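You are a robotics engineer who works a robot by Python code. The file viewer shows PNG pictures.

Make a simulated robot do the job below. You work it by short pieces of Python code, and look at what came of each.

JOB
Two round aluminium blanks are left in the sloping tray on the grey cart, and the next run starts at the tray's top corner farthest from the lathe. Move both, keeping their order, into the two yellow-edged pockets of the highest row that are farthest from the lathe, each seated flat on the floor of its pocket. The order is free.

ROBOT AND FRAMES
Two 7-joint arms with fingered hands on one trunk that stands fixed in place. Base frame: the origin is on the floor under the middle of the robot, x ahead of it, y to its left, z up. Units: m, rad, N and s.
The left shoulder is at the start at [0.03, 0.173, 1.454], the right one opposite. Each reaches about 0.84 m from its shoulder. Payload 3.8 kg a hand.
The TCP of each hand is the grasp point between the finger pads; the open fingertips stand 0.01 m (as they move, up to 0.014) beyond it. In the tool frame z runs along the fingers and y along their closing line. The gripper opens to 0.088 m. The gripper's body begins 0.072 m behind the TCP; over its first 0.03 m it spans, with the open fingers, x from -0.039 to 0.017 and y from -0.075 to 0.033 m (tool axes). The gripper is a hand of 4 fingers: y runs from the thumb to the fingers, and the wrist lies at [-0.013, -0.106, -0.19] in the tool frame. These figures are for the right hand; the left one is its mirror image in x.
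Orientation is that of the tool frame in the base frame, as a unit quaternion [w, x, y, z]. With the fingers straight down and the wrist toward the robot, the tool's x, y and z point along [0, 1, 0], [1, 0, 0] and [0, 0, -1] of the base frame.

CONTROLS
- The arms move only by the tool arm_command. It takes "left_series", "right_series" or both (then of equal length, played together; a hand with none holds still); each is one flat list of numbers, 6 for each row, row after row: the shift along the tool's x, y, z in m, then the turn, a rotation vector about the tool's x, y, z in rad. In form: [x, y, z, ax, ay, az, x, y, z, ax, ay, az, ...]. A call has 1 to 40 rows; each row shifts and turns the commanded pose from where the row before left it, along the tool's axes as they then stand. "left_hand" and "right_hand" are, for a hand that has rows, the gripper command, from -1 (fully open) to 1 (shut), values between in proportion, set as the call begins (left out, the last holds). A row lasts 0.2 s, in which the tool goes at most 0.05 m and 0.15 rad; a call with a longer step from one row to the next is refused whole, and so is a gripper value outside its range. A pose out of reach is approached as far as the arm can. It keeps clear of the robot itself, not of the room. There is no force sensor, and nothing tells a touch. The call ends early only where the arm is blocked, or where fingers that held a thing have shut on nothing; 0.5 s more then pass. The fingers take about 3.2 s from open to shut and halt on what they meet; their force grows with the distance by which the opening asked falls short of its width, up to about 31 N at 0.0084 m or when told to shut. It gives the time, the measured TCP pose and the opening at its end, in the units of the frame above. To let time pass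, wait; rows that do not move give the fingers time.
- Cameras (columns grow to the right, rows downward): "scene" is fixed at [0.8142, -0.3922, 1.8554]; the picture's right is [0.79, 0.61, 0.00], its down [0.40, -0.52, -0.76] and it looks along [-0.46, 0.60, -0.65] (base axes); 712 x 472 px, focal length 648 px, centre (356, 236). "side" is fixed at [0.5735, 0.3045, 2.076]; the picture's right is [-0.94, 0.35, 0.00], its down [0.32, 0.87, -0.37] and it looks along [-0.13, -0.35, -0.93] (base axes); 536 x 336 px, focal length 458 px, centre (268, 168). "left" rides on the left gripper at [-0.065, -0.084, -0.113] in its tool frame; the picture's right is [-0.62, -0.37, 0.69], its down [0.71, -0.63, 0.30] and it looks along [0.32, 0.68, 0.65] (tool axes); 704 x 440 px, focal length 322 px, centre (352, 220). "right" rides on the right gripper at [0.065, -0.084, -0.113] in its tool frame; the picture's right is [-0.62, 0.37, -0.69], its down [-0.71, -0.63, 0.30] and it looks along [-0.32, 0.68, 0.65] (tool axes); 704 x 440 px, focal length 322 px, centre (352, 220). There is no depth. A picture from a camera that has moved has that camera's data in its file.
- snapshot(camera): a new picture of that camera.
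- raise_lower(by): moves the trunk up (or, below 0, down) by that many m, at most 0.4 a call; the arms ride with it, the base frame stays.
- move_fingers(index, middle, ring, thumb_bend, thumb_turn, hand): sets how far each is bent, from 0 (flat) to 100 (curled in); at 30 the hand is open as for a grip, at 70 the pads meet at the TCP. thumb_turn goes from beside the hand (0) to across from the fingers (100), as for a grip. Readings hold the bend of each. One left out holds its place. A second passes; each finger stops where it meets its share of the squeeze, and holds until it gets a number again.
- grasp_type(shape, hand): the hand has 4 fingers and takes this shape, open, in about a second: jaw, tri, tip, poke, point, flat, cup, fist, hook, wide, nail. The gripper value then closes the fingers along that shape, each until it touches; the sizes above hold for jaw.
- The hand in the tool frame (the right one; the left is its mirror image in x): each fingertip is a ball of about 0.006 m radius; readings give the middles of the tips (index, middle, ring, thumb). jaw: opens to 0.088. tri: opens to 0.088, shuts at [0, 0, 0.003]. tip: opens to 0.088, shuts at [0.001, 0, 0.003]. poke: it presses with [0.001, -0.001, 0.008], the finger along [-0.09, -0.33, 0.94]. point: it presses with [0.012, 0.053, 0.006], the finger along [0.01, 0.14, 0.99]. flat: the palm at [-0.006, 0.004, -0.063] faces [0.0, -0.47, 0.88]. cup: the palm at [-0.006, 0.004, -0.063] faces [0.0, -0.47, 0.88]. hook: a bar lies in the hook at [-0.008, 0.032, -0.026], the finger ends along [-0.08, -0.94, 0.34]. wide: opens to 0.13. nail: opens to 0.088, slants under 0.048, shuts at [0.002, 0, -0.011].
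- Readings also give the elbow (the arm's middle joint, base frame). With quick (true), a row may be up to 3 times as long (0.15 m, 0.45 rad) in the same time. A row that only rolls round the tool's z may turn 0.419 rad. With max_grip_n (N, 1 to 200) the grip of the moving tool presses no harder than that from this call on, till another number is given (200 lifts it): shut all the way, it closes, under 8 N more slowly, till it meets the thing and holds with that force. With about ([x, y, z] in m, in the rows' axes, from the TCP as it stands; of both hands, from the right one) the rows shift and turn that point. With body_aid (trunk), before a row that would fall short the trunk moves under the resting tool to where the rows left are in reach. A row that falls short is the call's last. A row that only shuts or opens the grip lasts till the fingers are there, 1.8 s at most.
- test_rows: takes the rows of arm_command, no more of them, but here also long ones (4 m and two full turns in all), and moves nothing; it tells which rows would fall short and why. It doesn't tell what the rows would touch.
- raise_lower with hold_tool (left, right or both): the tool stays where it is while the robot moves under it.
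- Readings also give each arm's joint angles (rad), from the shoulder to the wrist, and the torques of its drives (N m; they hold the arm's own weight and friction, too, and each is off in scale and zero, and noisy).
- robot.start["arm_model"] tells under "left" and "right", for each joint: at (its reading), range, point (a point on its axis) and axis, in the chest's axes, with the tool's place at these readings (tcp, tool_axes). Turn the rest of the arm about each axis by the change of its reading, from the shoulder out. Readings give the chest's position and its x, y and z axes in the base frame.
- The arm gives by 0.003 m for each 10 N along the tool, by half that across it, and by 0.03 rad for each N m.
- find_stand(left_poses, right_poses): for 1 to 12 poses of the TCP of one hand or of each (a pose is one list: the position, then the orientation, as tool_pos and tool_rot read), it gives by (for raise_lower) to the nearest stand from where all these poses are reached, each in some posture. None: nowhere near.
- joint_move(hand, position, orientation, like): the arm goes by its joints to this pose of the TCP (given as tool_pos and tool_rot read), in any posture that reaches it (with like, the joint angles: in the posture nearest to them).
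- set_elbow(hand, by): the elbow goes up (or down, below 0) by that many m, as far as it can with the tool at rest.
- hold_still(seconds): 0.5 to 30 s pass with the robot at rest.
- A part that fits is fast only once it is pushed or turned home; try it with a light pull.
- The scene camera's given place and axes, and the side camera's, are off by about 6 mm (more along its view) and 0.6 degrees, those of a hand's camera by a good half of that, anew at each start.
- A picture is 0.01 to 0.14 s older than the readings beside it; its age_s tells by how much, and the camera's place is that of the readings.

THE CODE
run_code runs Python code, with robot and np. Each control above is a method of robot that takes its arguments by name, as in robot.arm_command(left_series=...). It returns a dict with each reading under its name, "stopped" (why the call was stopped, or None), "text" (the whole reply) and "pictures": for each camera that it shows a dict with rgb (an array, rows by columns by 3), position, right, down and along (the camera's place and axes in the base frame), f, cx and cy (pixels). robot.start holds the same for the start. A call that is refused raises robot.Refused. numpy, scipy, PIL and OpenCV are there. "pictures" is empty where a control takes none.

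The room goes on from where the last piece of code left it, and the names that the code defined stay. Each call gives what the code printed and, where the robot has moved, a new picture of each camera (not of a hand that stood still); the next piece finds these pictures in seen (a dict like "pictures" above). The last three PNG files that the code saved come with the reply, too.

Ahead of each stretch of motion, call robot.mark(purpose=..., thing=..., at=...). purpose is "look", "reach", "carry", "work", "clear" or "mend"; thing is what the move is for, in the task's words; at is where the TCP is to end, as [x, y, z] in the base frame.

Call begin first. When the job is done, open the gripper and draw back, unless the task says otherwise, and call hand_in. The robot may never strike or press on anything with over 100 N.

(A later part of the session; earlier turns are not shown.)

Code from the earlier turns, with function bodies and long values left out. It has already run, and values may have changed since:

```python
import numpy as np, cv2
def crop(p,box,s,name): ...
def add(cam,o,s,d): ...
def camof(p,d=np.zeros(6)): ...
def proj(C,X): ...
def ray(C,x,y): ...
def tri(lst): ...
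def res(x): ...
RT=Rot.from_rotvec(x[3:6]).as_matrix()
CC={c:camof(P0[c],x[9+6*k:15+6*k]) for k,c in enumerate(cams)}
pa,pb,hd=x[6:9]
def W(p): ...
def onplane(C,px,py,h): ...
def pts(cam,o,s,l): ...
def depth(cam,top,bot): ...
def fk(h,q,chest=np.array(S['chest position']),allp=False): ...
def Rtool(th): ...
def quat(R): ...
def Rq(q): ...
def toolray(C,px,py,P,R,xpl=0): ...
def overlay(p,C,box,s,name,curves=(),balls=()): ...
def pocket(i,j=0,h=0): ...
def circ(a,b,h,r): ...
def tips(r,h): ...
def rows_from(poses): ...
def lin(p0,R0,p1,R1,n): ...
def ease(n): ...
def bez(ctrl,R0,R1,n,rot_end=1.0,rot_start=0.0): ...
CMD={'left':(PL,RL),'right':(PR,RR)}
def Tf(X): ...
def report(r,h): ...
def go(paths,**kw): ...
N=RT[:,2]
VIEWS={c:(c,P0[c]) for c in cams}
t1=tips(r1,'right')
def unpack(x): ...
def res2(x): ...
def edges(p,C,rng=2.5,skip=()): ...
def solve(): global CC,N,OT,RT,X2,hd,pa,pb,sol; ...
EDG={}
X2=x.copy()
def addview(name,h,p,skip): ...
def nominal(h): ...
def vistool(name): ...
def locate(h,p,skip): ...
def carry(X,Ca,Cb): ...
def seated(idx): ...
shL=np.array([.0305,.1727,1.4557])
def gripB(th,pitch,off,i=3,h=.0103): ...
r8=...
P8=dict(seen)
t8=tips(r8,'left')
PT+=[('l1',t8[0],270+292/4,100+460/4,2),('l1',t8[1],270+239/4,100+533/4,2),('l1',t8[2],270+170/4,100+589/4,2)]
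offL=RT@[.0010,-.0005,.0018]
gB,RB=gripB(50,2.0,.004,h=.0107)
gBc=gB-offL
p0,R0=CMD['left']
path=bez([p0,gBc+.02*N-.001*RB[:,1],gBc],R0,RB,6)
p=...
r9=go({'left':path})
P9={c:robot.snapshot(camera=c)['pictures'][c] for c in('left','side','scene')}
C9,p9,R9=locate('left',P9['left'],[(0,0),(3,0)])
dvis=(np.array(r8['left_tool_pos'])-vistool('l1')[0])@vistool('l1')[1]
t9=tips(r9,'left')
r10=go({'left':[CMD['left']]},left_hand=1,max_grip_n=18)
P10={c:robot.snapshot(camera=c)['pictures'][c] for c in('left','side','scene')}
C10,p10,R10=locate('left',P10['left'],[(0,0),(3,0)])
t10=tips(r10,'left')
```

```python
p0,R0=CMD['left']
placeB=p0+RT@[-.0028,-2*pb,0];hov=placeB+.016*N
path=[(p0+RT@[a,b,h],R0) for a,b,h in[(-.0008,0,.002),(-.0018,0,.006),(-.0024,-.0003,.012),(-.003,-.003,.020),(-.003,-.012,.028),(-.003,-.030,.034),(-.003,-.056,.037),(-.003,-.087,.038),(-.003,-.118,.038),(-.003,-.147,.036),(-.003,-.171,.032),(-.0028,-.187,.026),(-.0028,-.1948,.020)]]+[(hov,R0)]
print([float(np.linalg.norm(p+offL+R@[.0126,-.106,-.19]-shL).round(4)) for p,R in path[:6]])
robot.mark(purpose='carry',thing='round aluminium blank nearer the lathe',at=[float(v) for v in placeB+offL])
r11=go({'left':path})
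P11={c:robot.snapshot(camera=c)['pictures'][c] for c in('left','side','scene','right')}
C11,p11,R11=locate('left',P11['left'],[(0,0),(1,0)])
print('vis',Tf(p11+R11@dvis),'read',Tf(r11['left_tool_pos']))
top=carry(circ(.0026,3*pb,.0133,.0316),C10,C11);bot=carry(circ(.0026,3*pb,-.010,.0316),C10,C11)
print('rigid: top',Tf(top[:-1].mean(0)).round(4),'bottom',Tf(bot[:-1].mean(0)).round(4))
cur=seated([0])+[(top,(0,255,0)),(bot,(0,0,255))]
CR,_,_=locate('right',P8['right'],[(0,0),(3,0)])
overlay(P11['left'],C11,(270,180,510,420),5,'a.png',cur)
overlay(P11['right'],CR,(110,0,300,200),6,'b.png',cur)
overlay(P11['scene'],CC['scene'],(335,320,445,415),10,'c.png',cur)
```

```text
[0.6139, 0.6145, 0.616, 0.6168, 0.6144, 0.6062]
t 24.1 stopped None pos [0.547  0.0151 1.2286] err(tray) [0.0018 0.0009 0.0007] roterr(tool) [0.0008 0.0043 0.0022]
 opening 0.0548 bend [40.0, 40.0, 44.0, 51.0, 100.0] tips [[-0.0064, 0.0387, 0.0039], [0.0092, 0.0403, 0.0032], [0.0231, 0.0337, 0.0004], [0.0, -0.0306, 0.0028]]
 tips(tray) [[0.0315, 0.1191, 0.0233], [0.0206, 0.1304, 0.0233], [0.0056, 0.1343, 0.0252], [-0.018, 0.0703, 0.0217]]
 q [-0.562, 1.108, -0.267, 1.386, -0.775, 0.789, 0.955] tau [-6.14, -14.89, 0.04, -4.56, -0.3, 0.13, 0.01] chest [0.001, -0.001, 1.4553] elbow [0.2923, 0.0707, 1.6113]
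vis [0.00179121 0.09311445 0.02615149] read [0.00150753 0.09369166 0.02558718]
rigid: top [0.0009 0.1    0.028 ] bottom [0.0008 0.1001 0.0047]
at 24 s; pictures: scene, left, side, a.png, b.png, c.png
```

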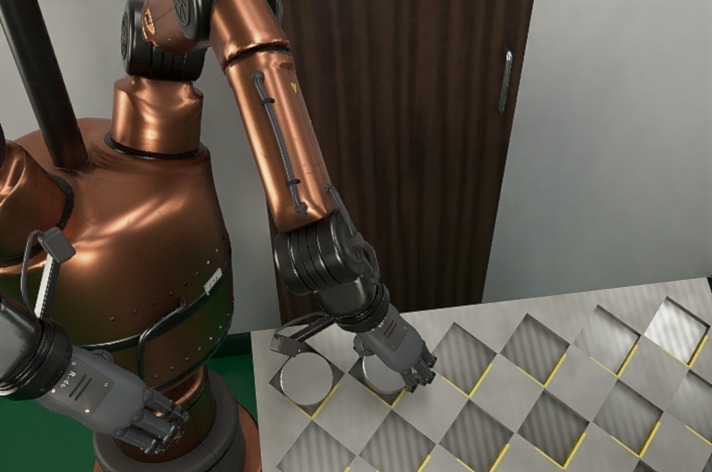

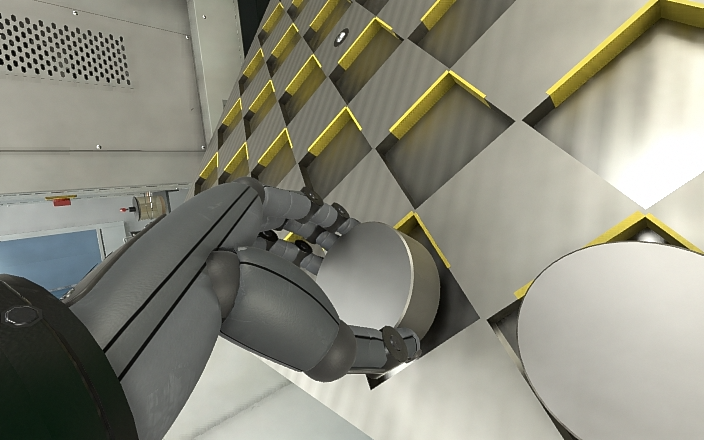

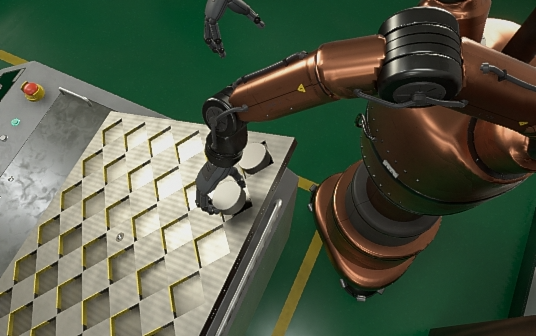

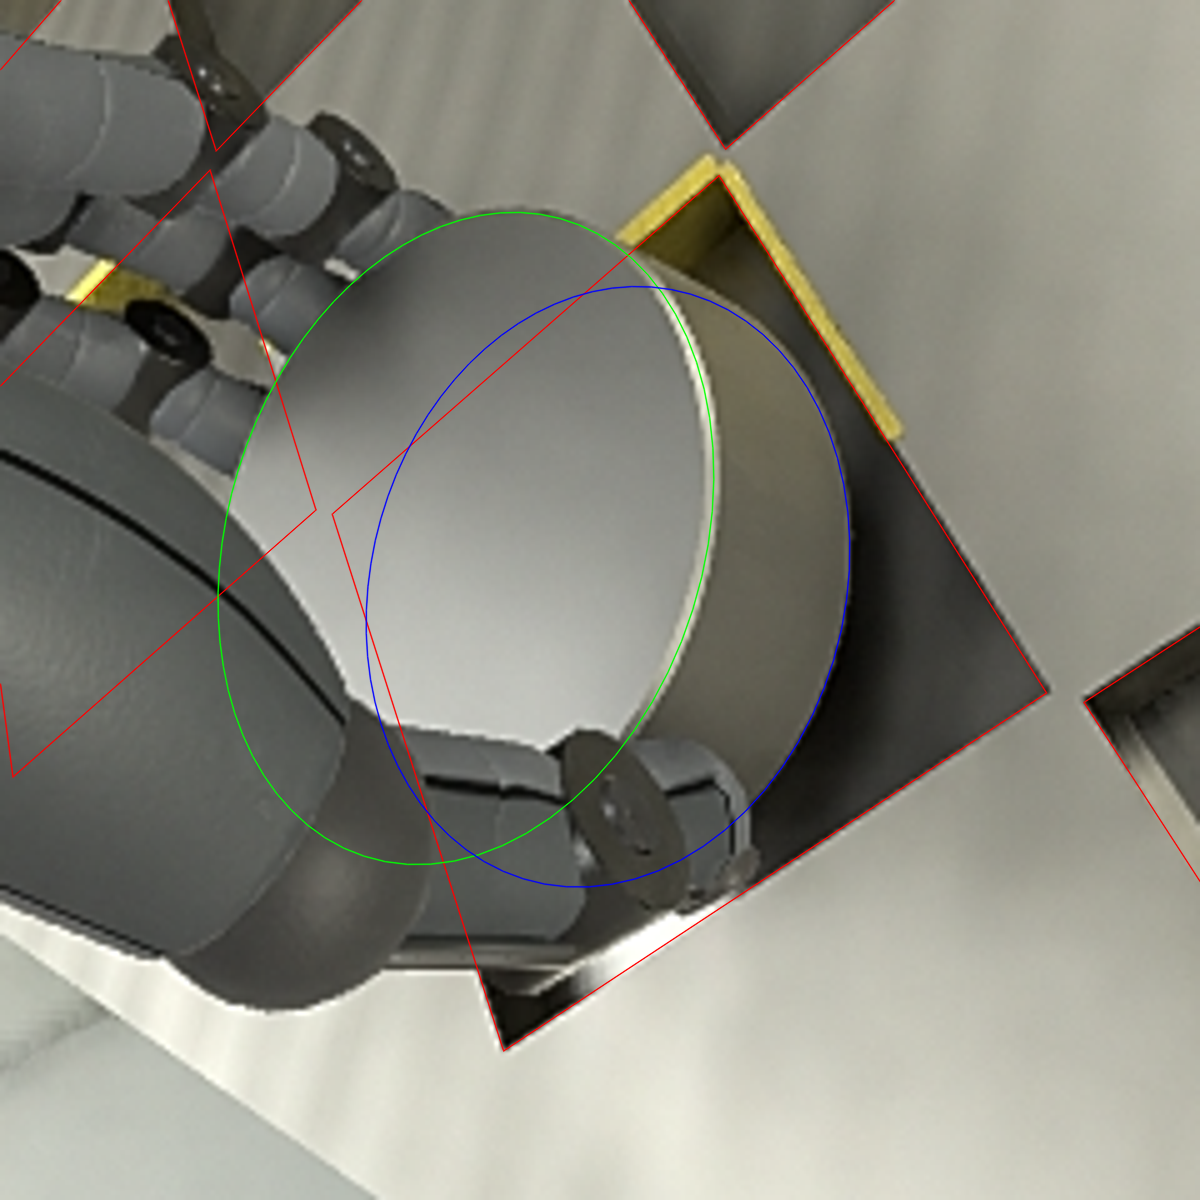

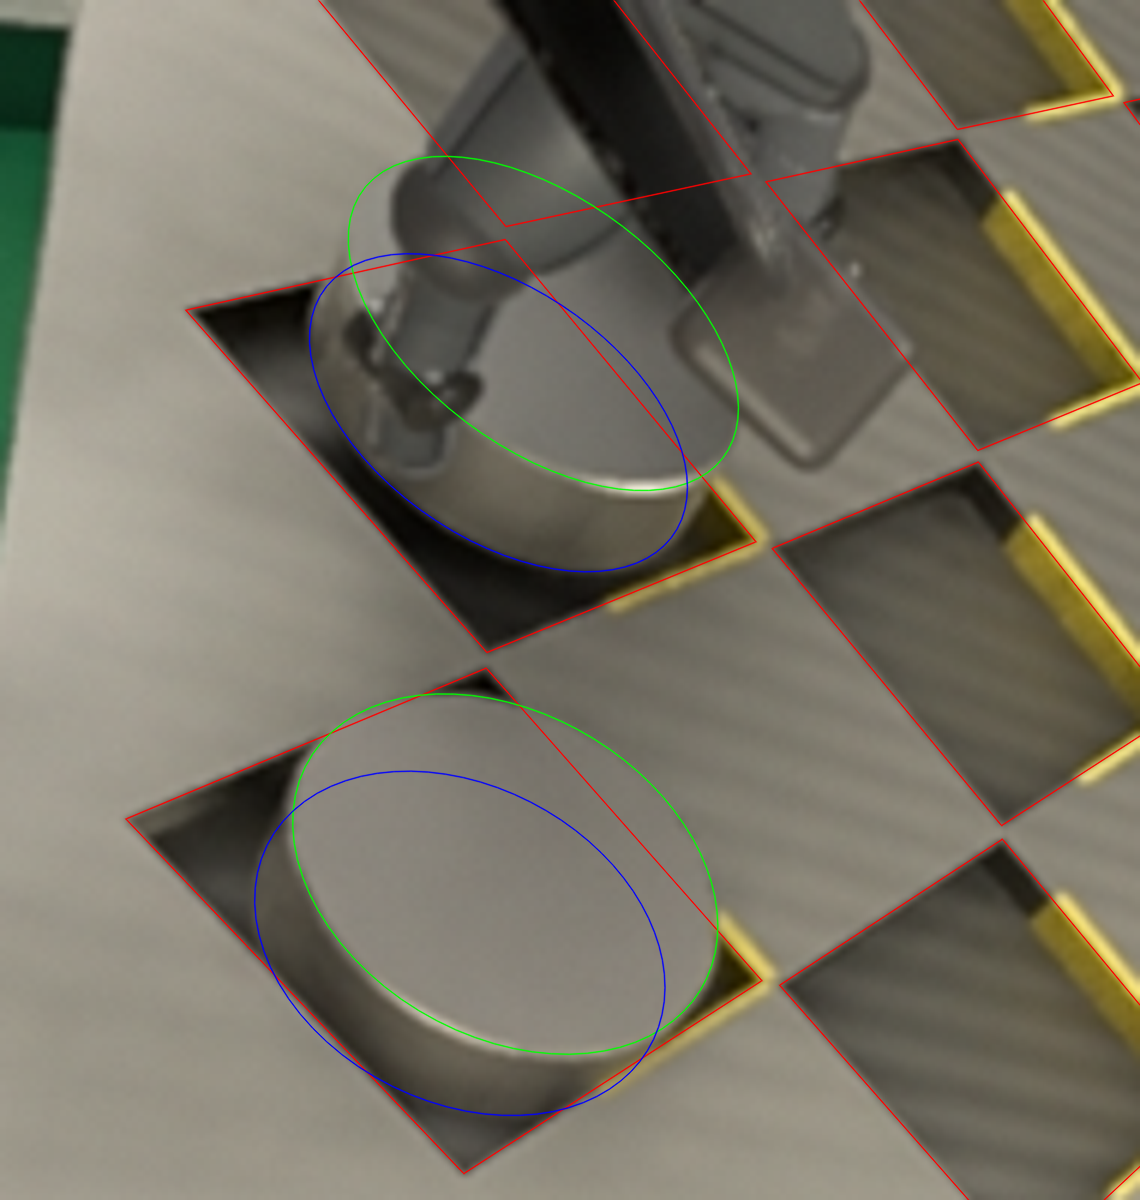

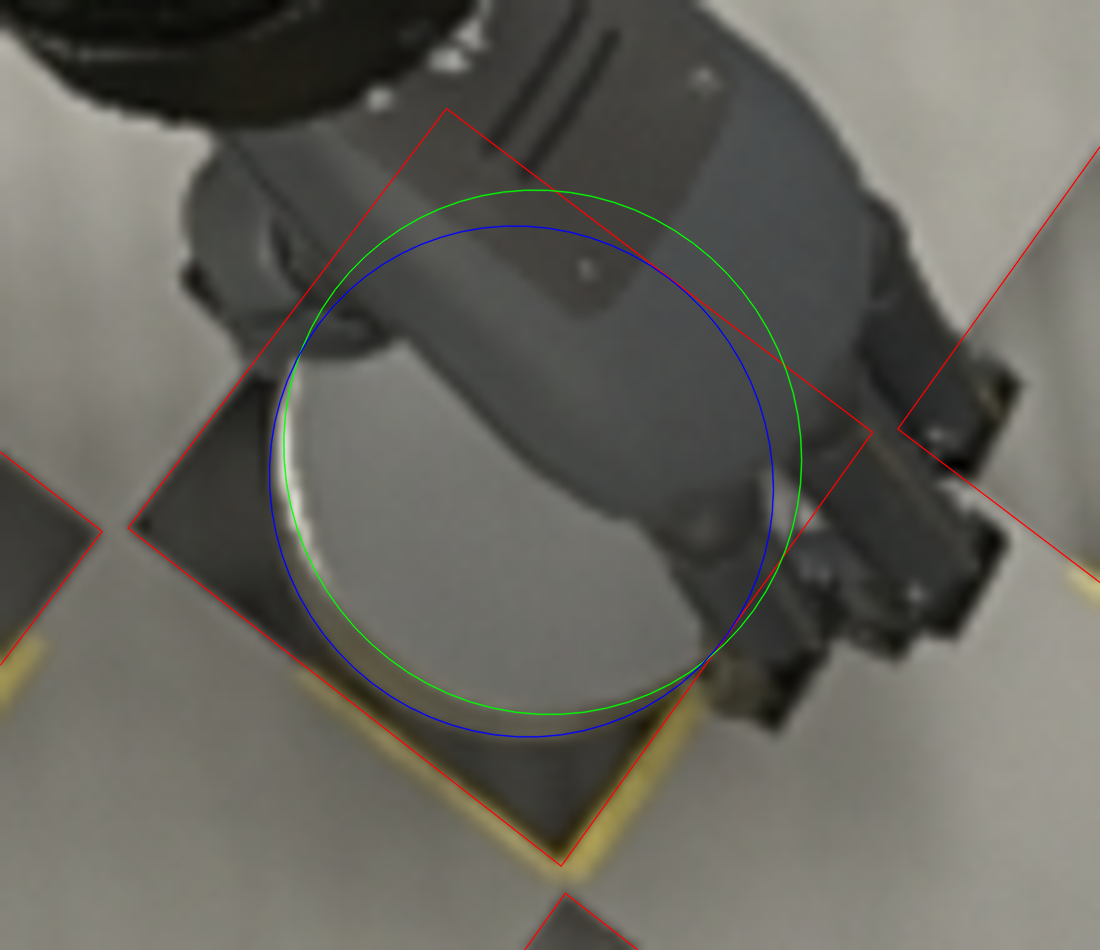

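```python
p0,R0=CMD['left']
path=[(p0+RT@[a,b,h],R0) for a,b,h in[(-.0006,-.0013,-.0006),(-.0007,-.0016,-.002),(-.0007,-.0016,-.0045),(-.0007,-.0016,-.0075),(-.0006,-.0016,-.0105),(-.0001,-.0016,-.0132),(.0005,-.0016,-.0152)]]
robot.mark(purpose='carry',thing='round aluminium blank nearer the lathe',at=[float(v) for v in path[-1][0]+offL])
r12=go({'left':path})
P12={c:robot.snapshot(camera=c)['pictures'][c] for c in('left','scene','right')}
C12,p12,R12=locate('left',P12['left'],[(0,0),(1,0)])
top=carry(circ(.0026,3*pb,.0133,.0316),C10,C12);bot=carry(circ(.0026,3*pb,-.010,.0316),C10,C12)
print('rigid: top',Tf(top[:-1].mean(0)).round(4),'bottom',Tf(bot[:-1].mean(0)).round(4))
overlay(P12['left'],C12,(270,180,510,420),5,'a.png',seated([0,1]))
overlay(P12['right'],CR,(110,0,300,200),6,'b.png',seated([0,1]))
```

```text
t 25.9 stopped None pos [0.5401 0.0192 1.2161] err(tray) [0.0006 0.0005 0.0012] roterr(tool) [0.0022 0.0029 0.0027]
 opening 0.0547 bend [40.0, 40.0, 45.0, 51.0, 100.0] tips [[-0.0049, 0.0377, 0.0038], [0.0093, 0.0391, 0.0029], [0.0231, 0.0337, 0.0004], [0.0, -0.0306, 0.0028]]
 tips(tray) [[0.029, 0.1174, 0.0086], [0.0191, 0.1276, 0.0088], [0.0049, 0.1324, 0.0104], [-0.0187, 0.0683, 0.0071]]
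 q [-0.567, 1.115, -0.284, 1.424, -0.789, 0.747, 0.986] tau [-5.87, -15.17, -0.05, -4.02, -0.28, 0.17, 0.0] chest [0.0012, -0.0011, 1.4553] elbow [0.2892, 0.0648, 1.6141]
rigid: top [0.0009 0.0981 0.0135] bottom [ 0.0007  0.0982 -0.0098]
at 26 s; pictures: scene, left, side, a.png, b.png
```

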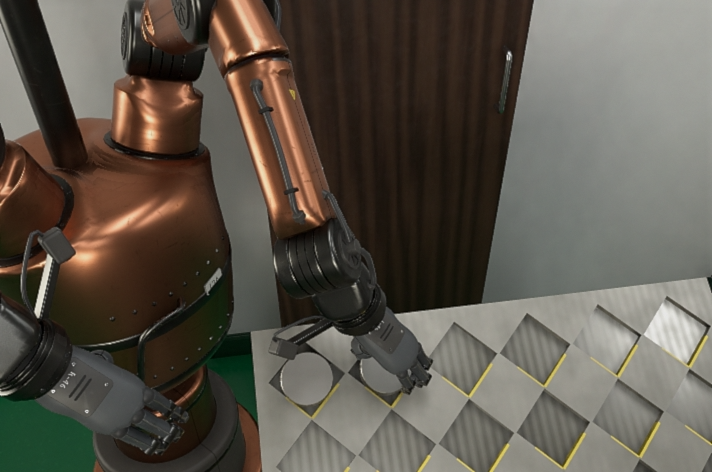

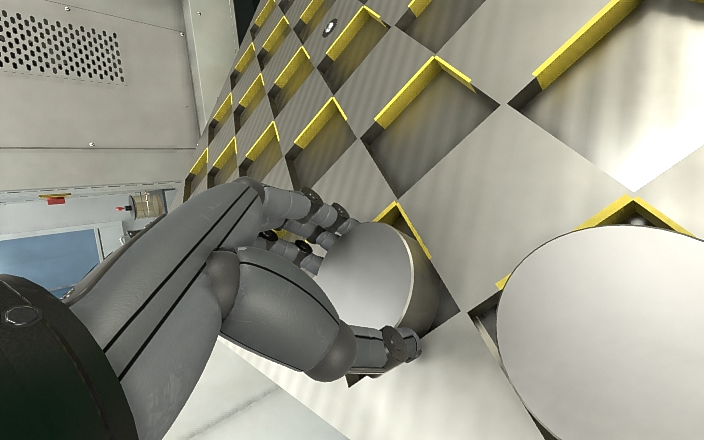

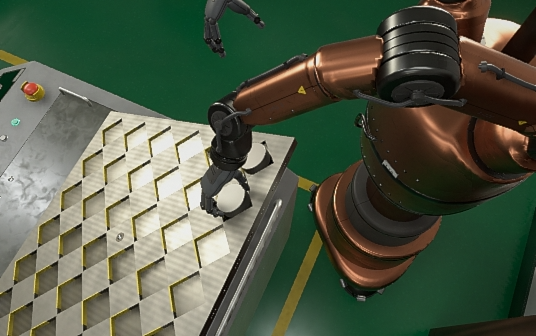

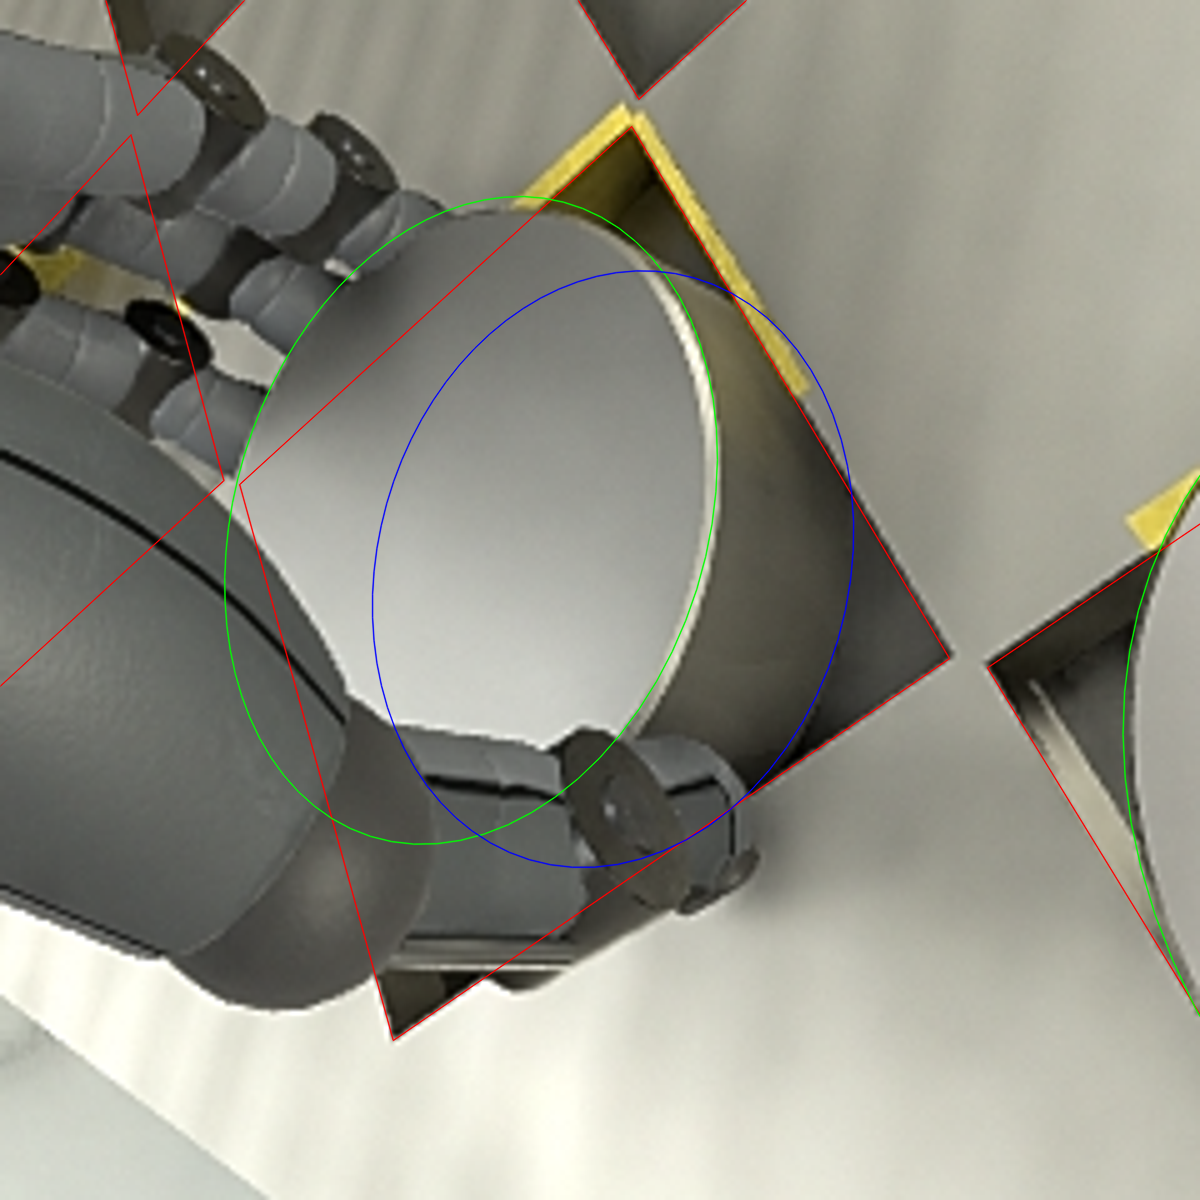

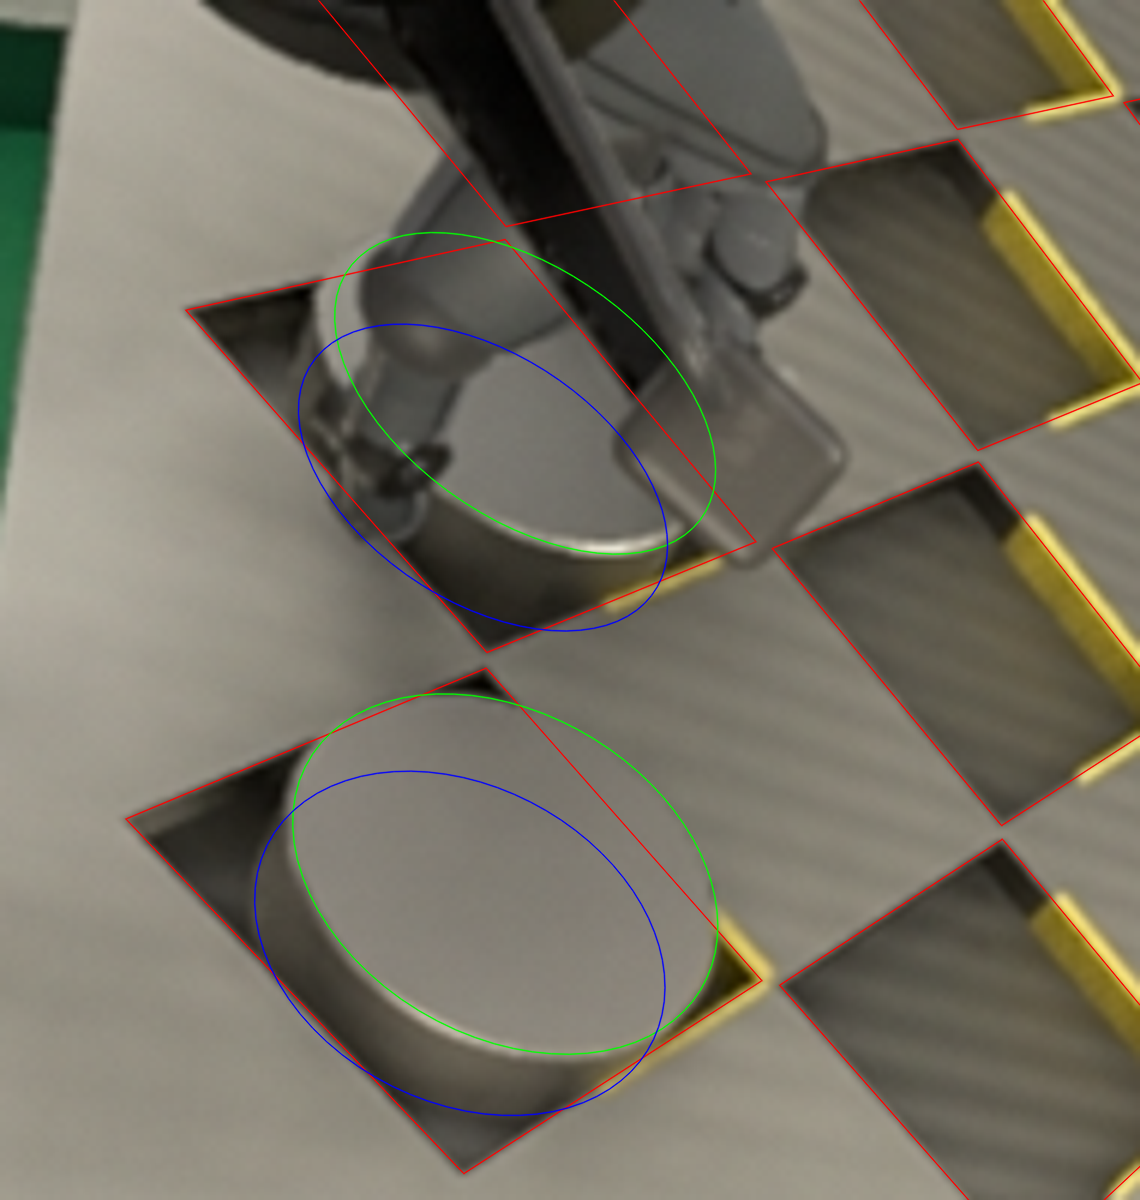

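```python
restL=np.array([.48,.20,1.38])
robot.mark(purpose='clear',thing='round aluminium blank nearer the lathe',at=[float(v) for v in restL])
r=go({'left':[CMD['left']]},left_hand=-1)
p0,R0=CMD['left']
path=bez([p0,p0+.06*N,p0+.11*N+[-.03,.06,0],restL],R0,R0,10)
t=robot.test_rows(left_series=rows_from([CMD['left']]+path))['text'];print(t)
if r['left_opening']>.078 and t.startswith('every row'):
    r13=go({'left':path})
PF={c:robot.snapshot(camera=c)['pictures'][c] for c in('left','scene','right','side')}
CL,_,_=locate('left',PF['left'],[(0,0),(1,0)])
overlay(PF['scene'],CC['scene'],(260,295,620,430),4,'a.png',seated([0,1]))
overlay(PF['right'],CR,(110,0,300,200),6,'b.png',seated([0,1]))
overlay(PF['side'],CC['side'],(195,125,295,235),10,'c.png',seated([0,1]))
```

```text
t 27.2 stopped None pos [0.5404 0.0197 1.217 ] err(tray) [0.0001 0.0011 0.0019] roterr(tool) [0.0022 0.0025 0.0013]
 opening 0.0865 bend [31.0, 30.0, 30.0, 29.0, 97.0] tips [[-0.0045, 0.0495, 0.0021], [0.0092, 0.0507, 0.0029], [0.0232, 0.0503, 0.0002], [-0.0006, -0.0508, 0.0012]]
 tips(tray) [[0.0356, 0.1273, 0.0113], [0.026, 0.137, 0.0099], [0.0149, 0.1457, 0.0119], [-0.0319, 0.053, 0.0088]]
 q [-0.567, 1.115, -0.286, 1.428, -0.791, 0.745, 0.99] tau [-5.63, -14.13, 0.13, -3.89, -0.22, 0.04, 0.05] chest [0.0009, -0.001, 1.4553] elbow [0.2892, 0.0648, 1.6141]
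every row is in reach
left fingertips at the last pose, as now bent (base frame): [[0.527, 0.202, 1.364], [0.527, 0.216, 1.367], [0.528, 0.228, 1.374], [0.432, 0.193, 1.394]]
t 29.6 stopped None pos [0.4811 0.1995 1.3796] err(tray) [0.0012 0.0004 0.0002] roterr(tool) [-0.0005  0.0024  0.0009]
 opening 0.0865 bend [31.0, 30.0, 30.0, 29.0, 97.0] tips [[-0.0045, 0.0495, 0.0021], [0.0092, 0.0507, 0.0029], [0.0222, 0.0509, 0.0002], [-0.0006, -0.0508, 0.0012]]
 tips(tray) [[-0.1911, 0.2129, 0.0712], [-0.2007, 0.2226, 0.0698], [-0.2107, 0.2311, 0.0718], [-0.2586, 0.1386, 0.0683]]
 q [-0.471, 0.452, -0.365, 1.85, -0.841, 0.782, 0.668] tau [-4.23, -8.03, 1.12, -4.54, -0.18, 0.01, 0.02] chest [0.0008, -0.0009, 1.4553] elbow [0.1878, 0.2058, 1.7379]
at 30 s; pictures: scene, left, side, a.png, b.png, c.png
```

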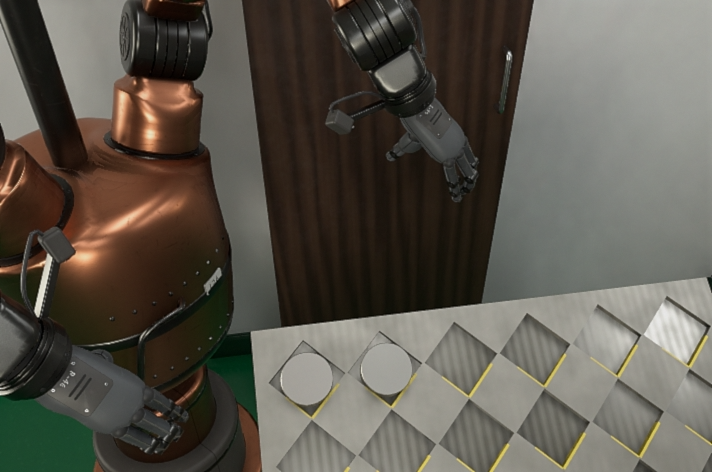

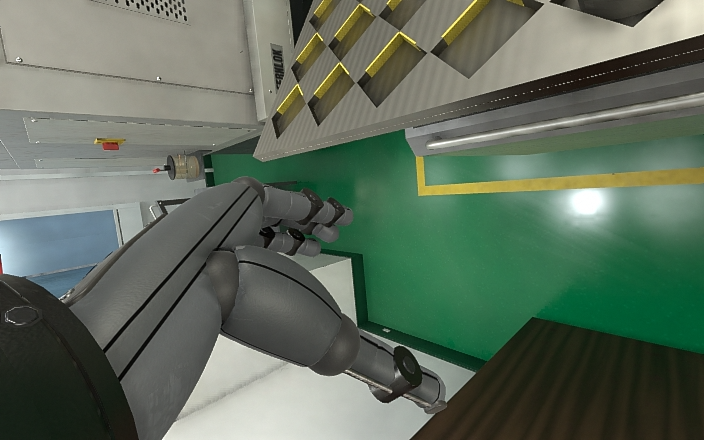

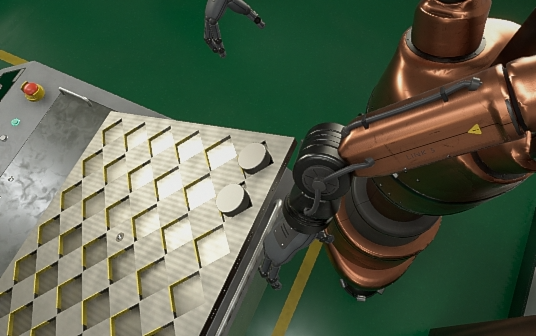

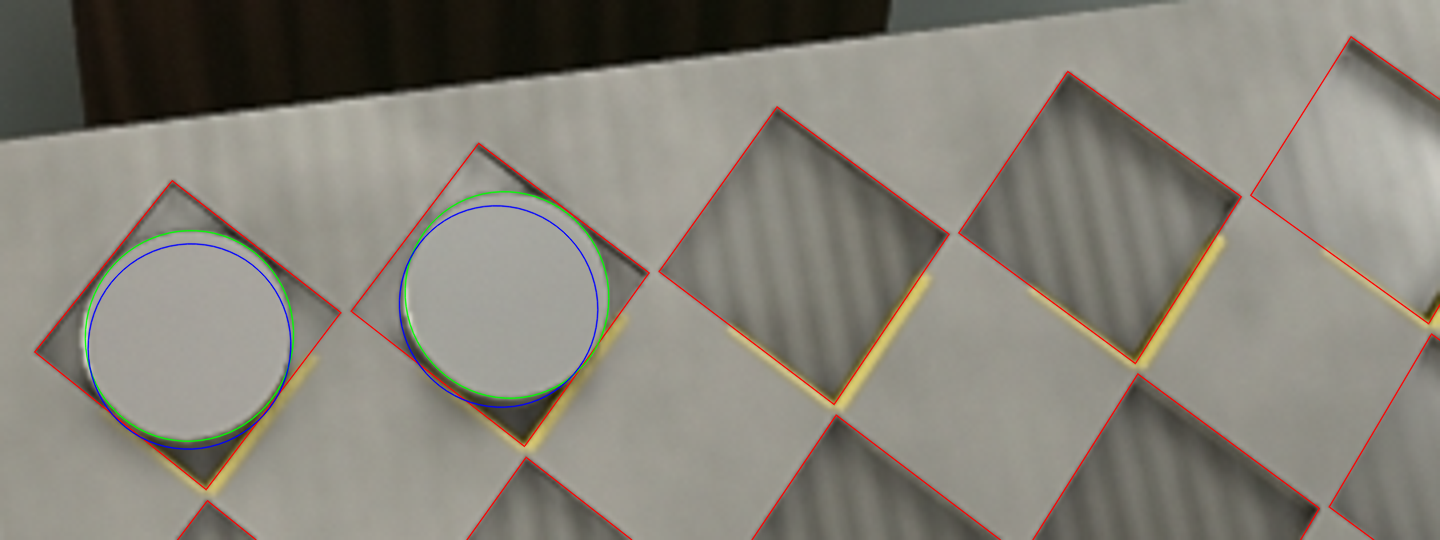

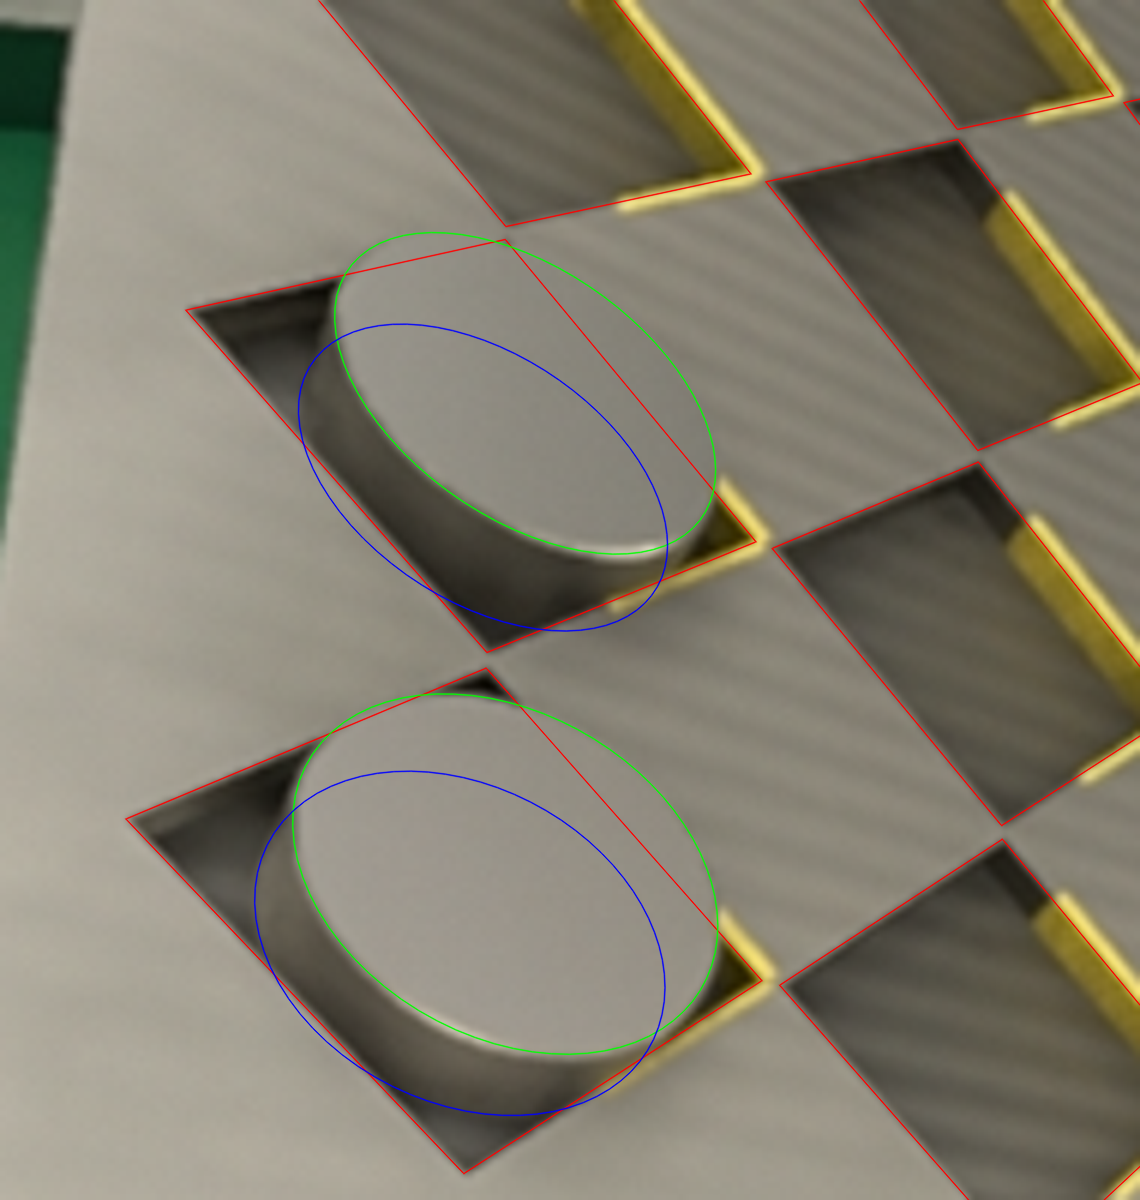

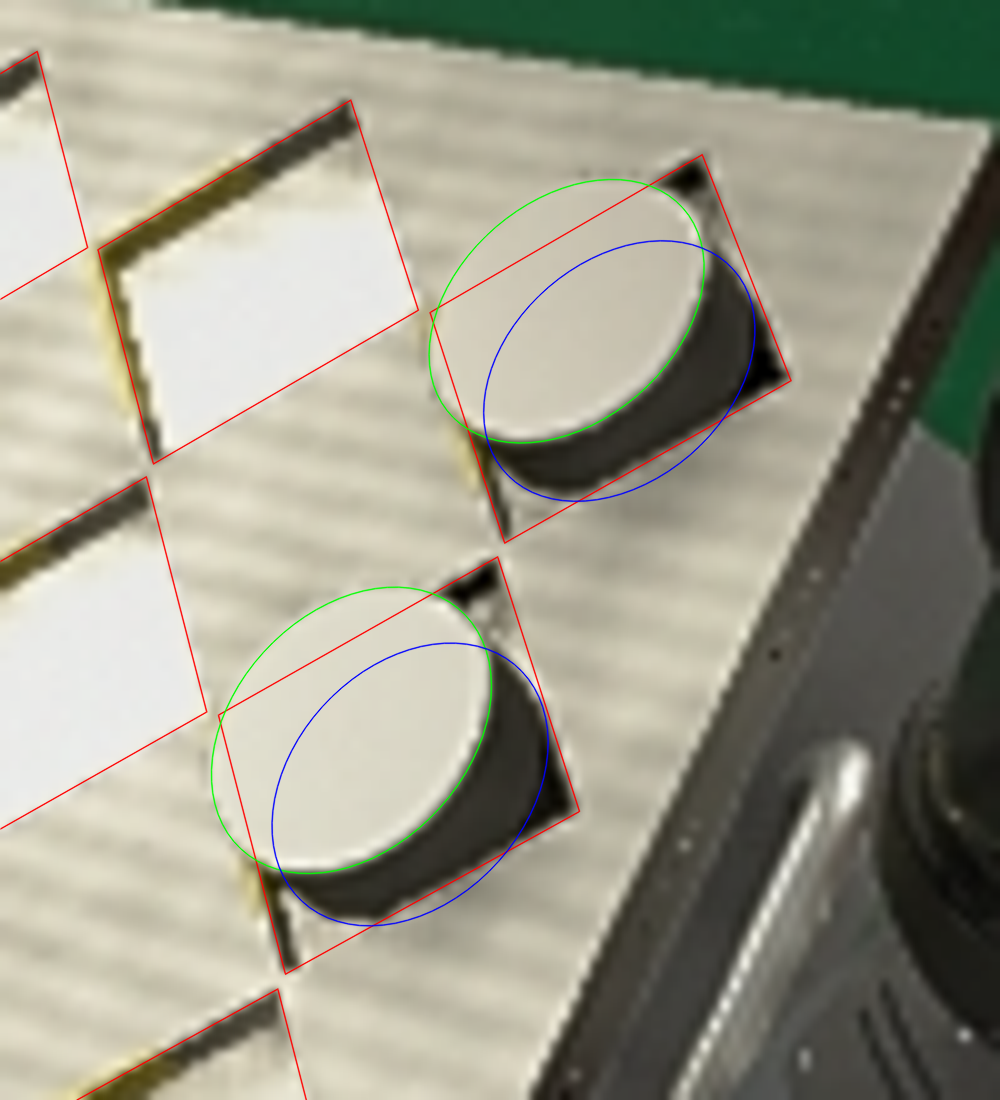

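Request:
hand_in()

```text
Handed in.
```

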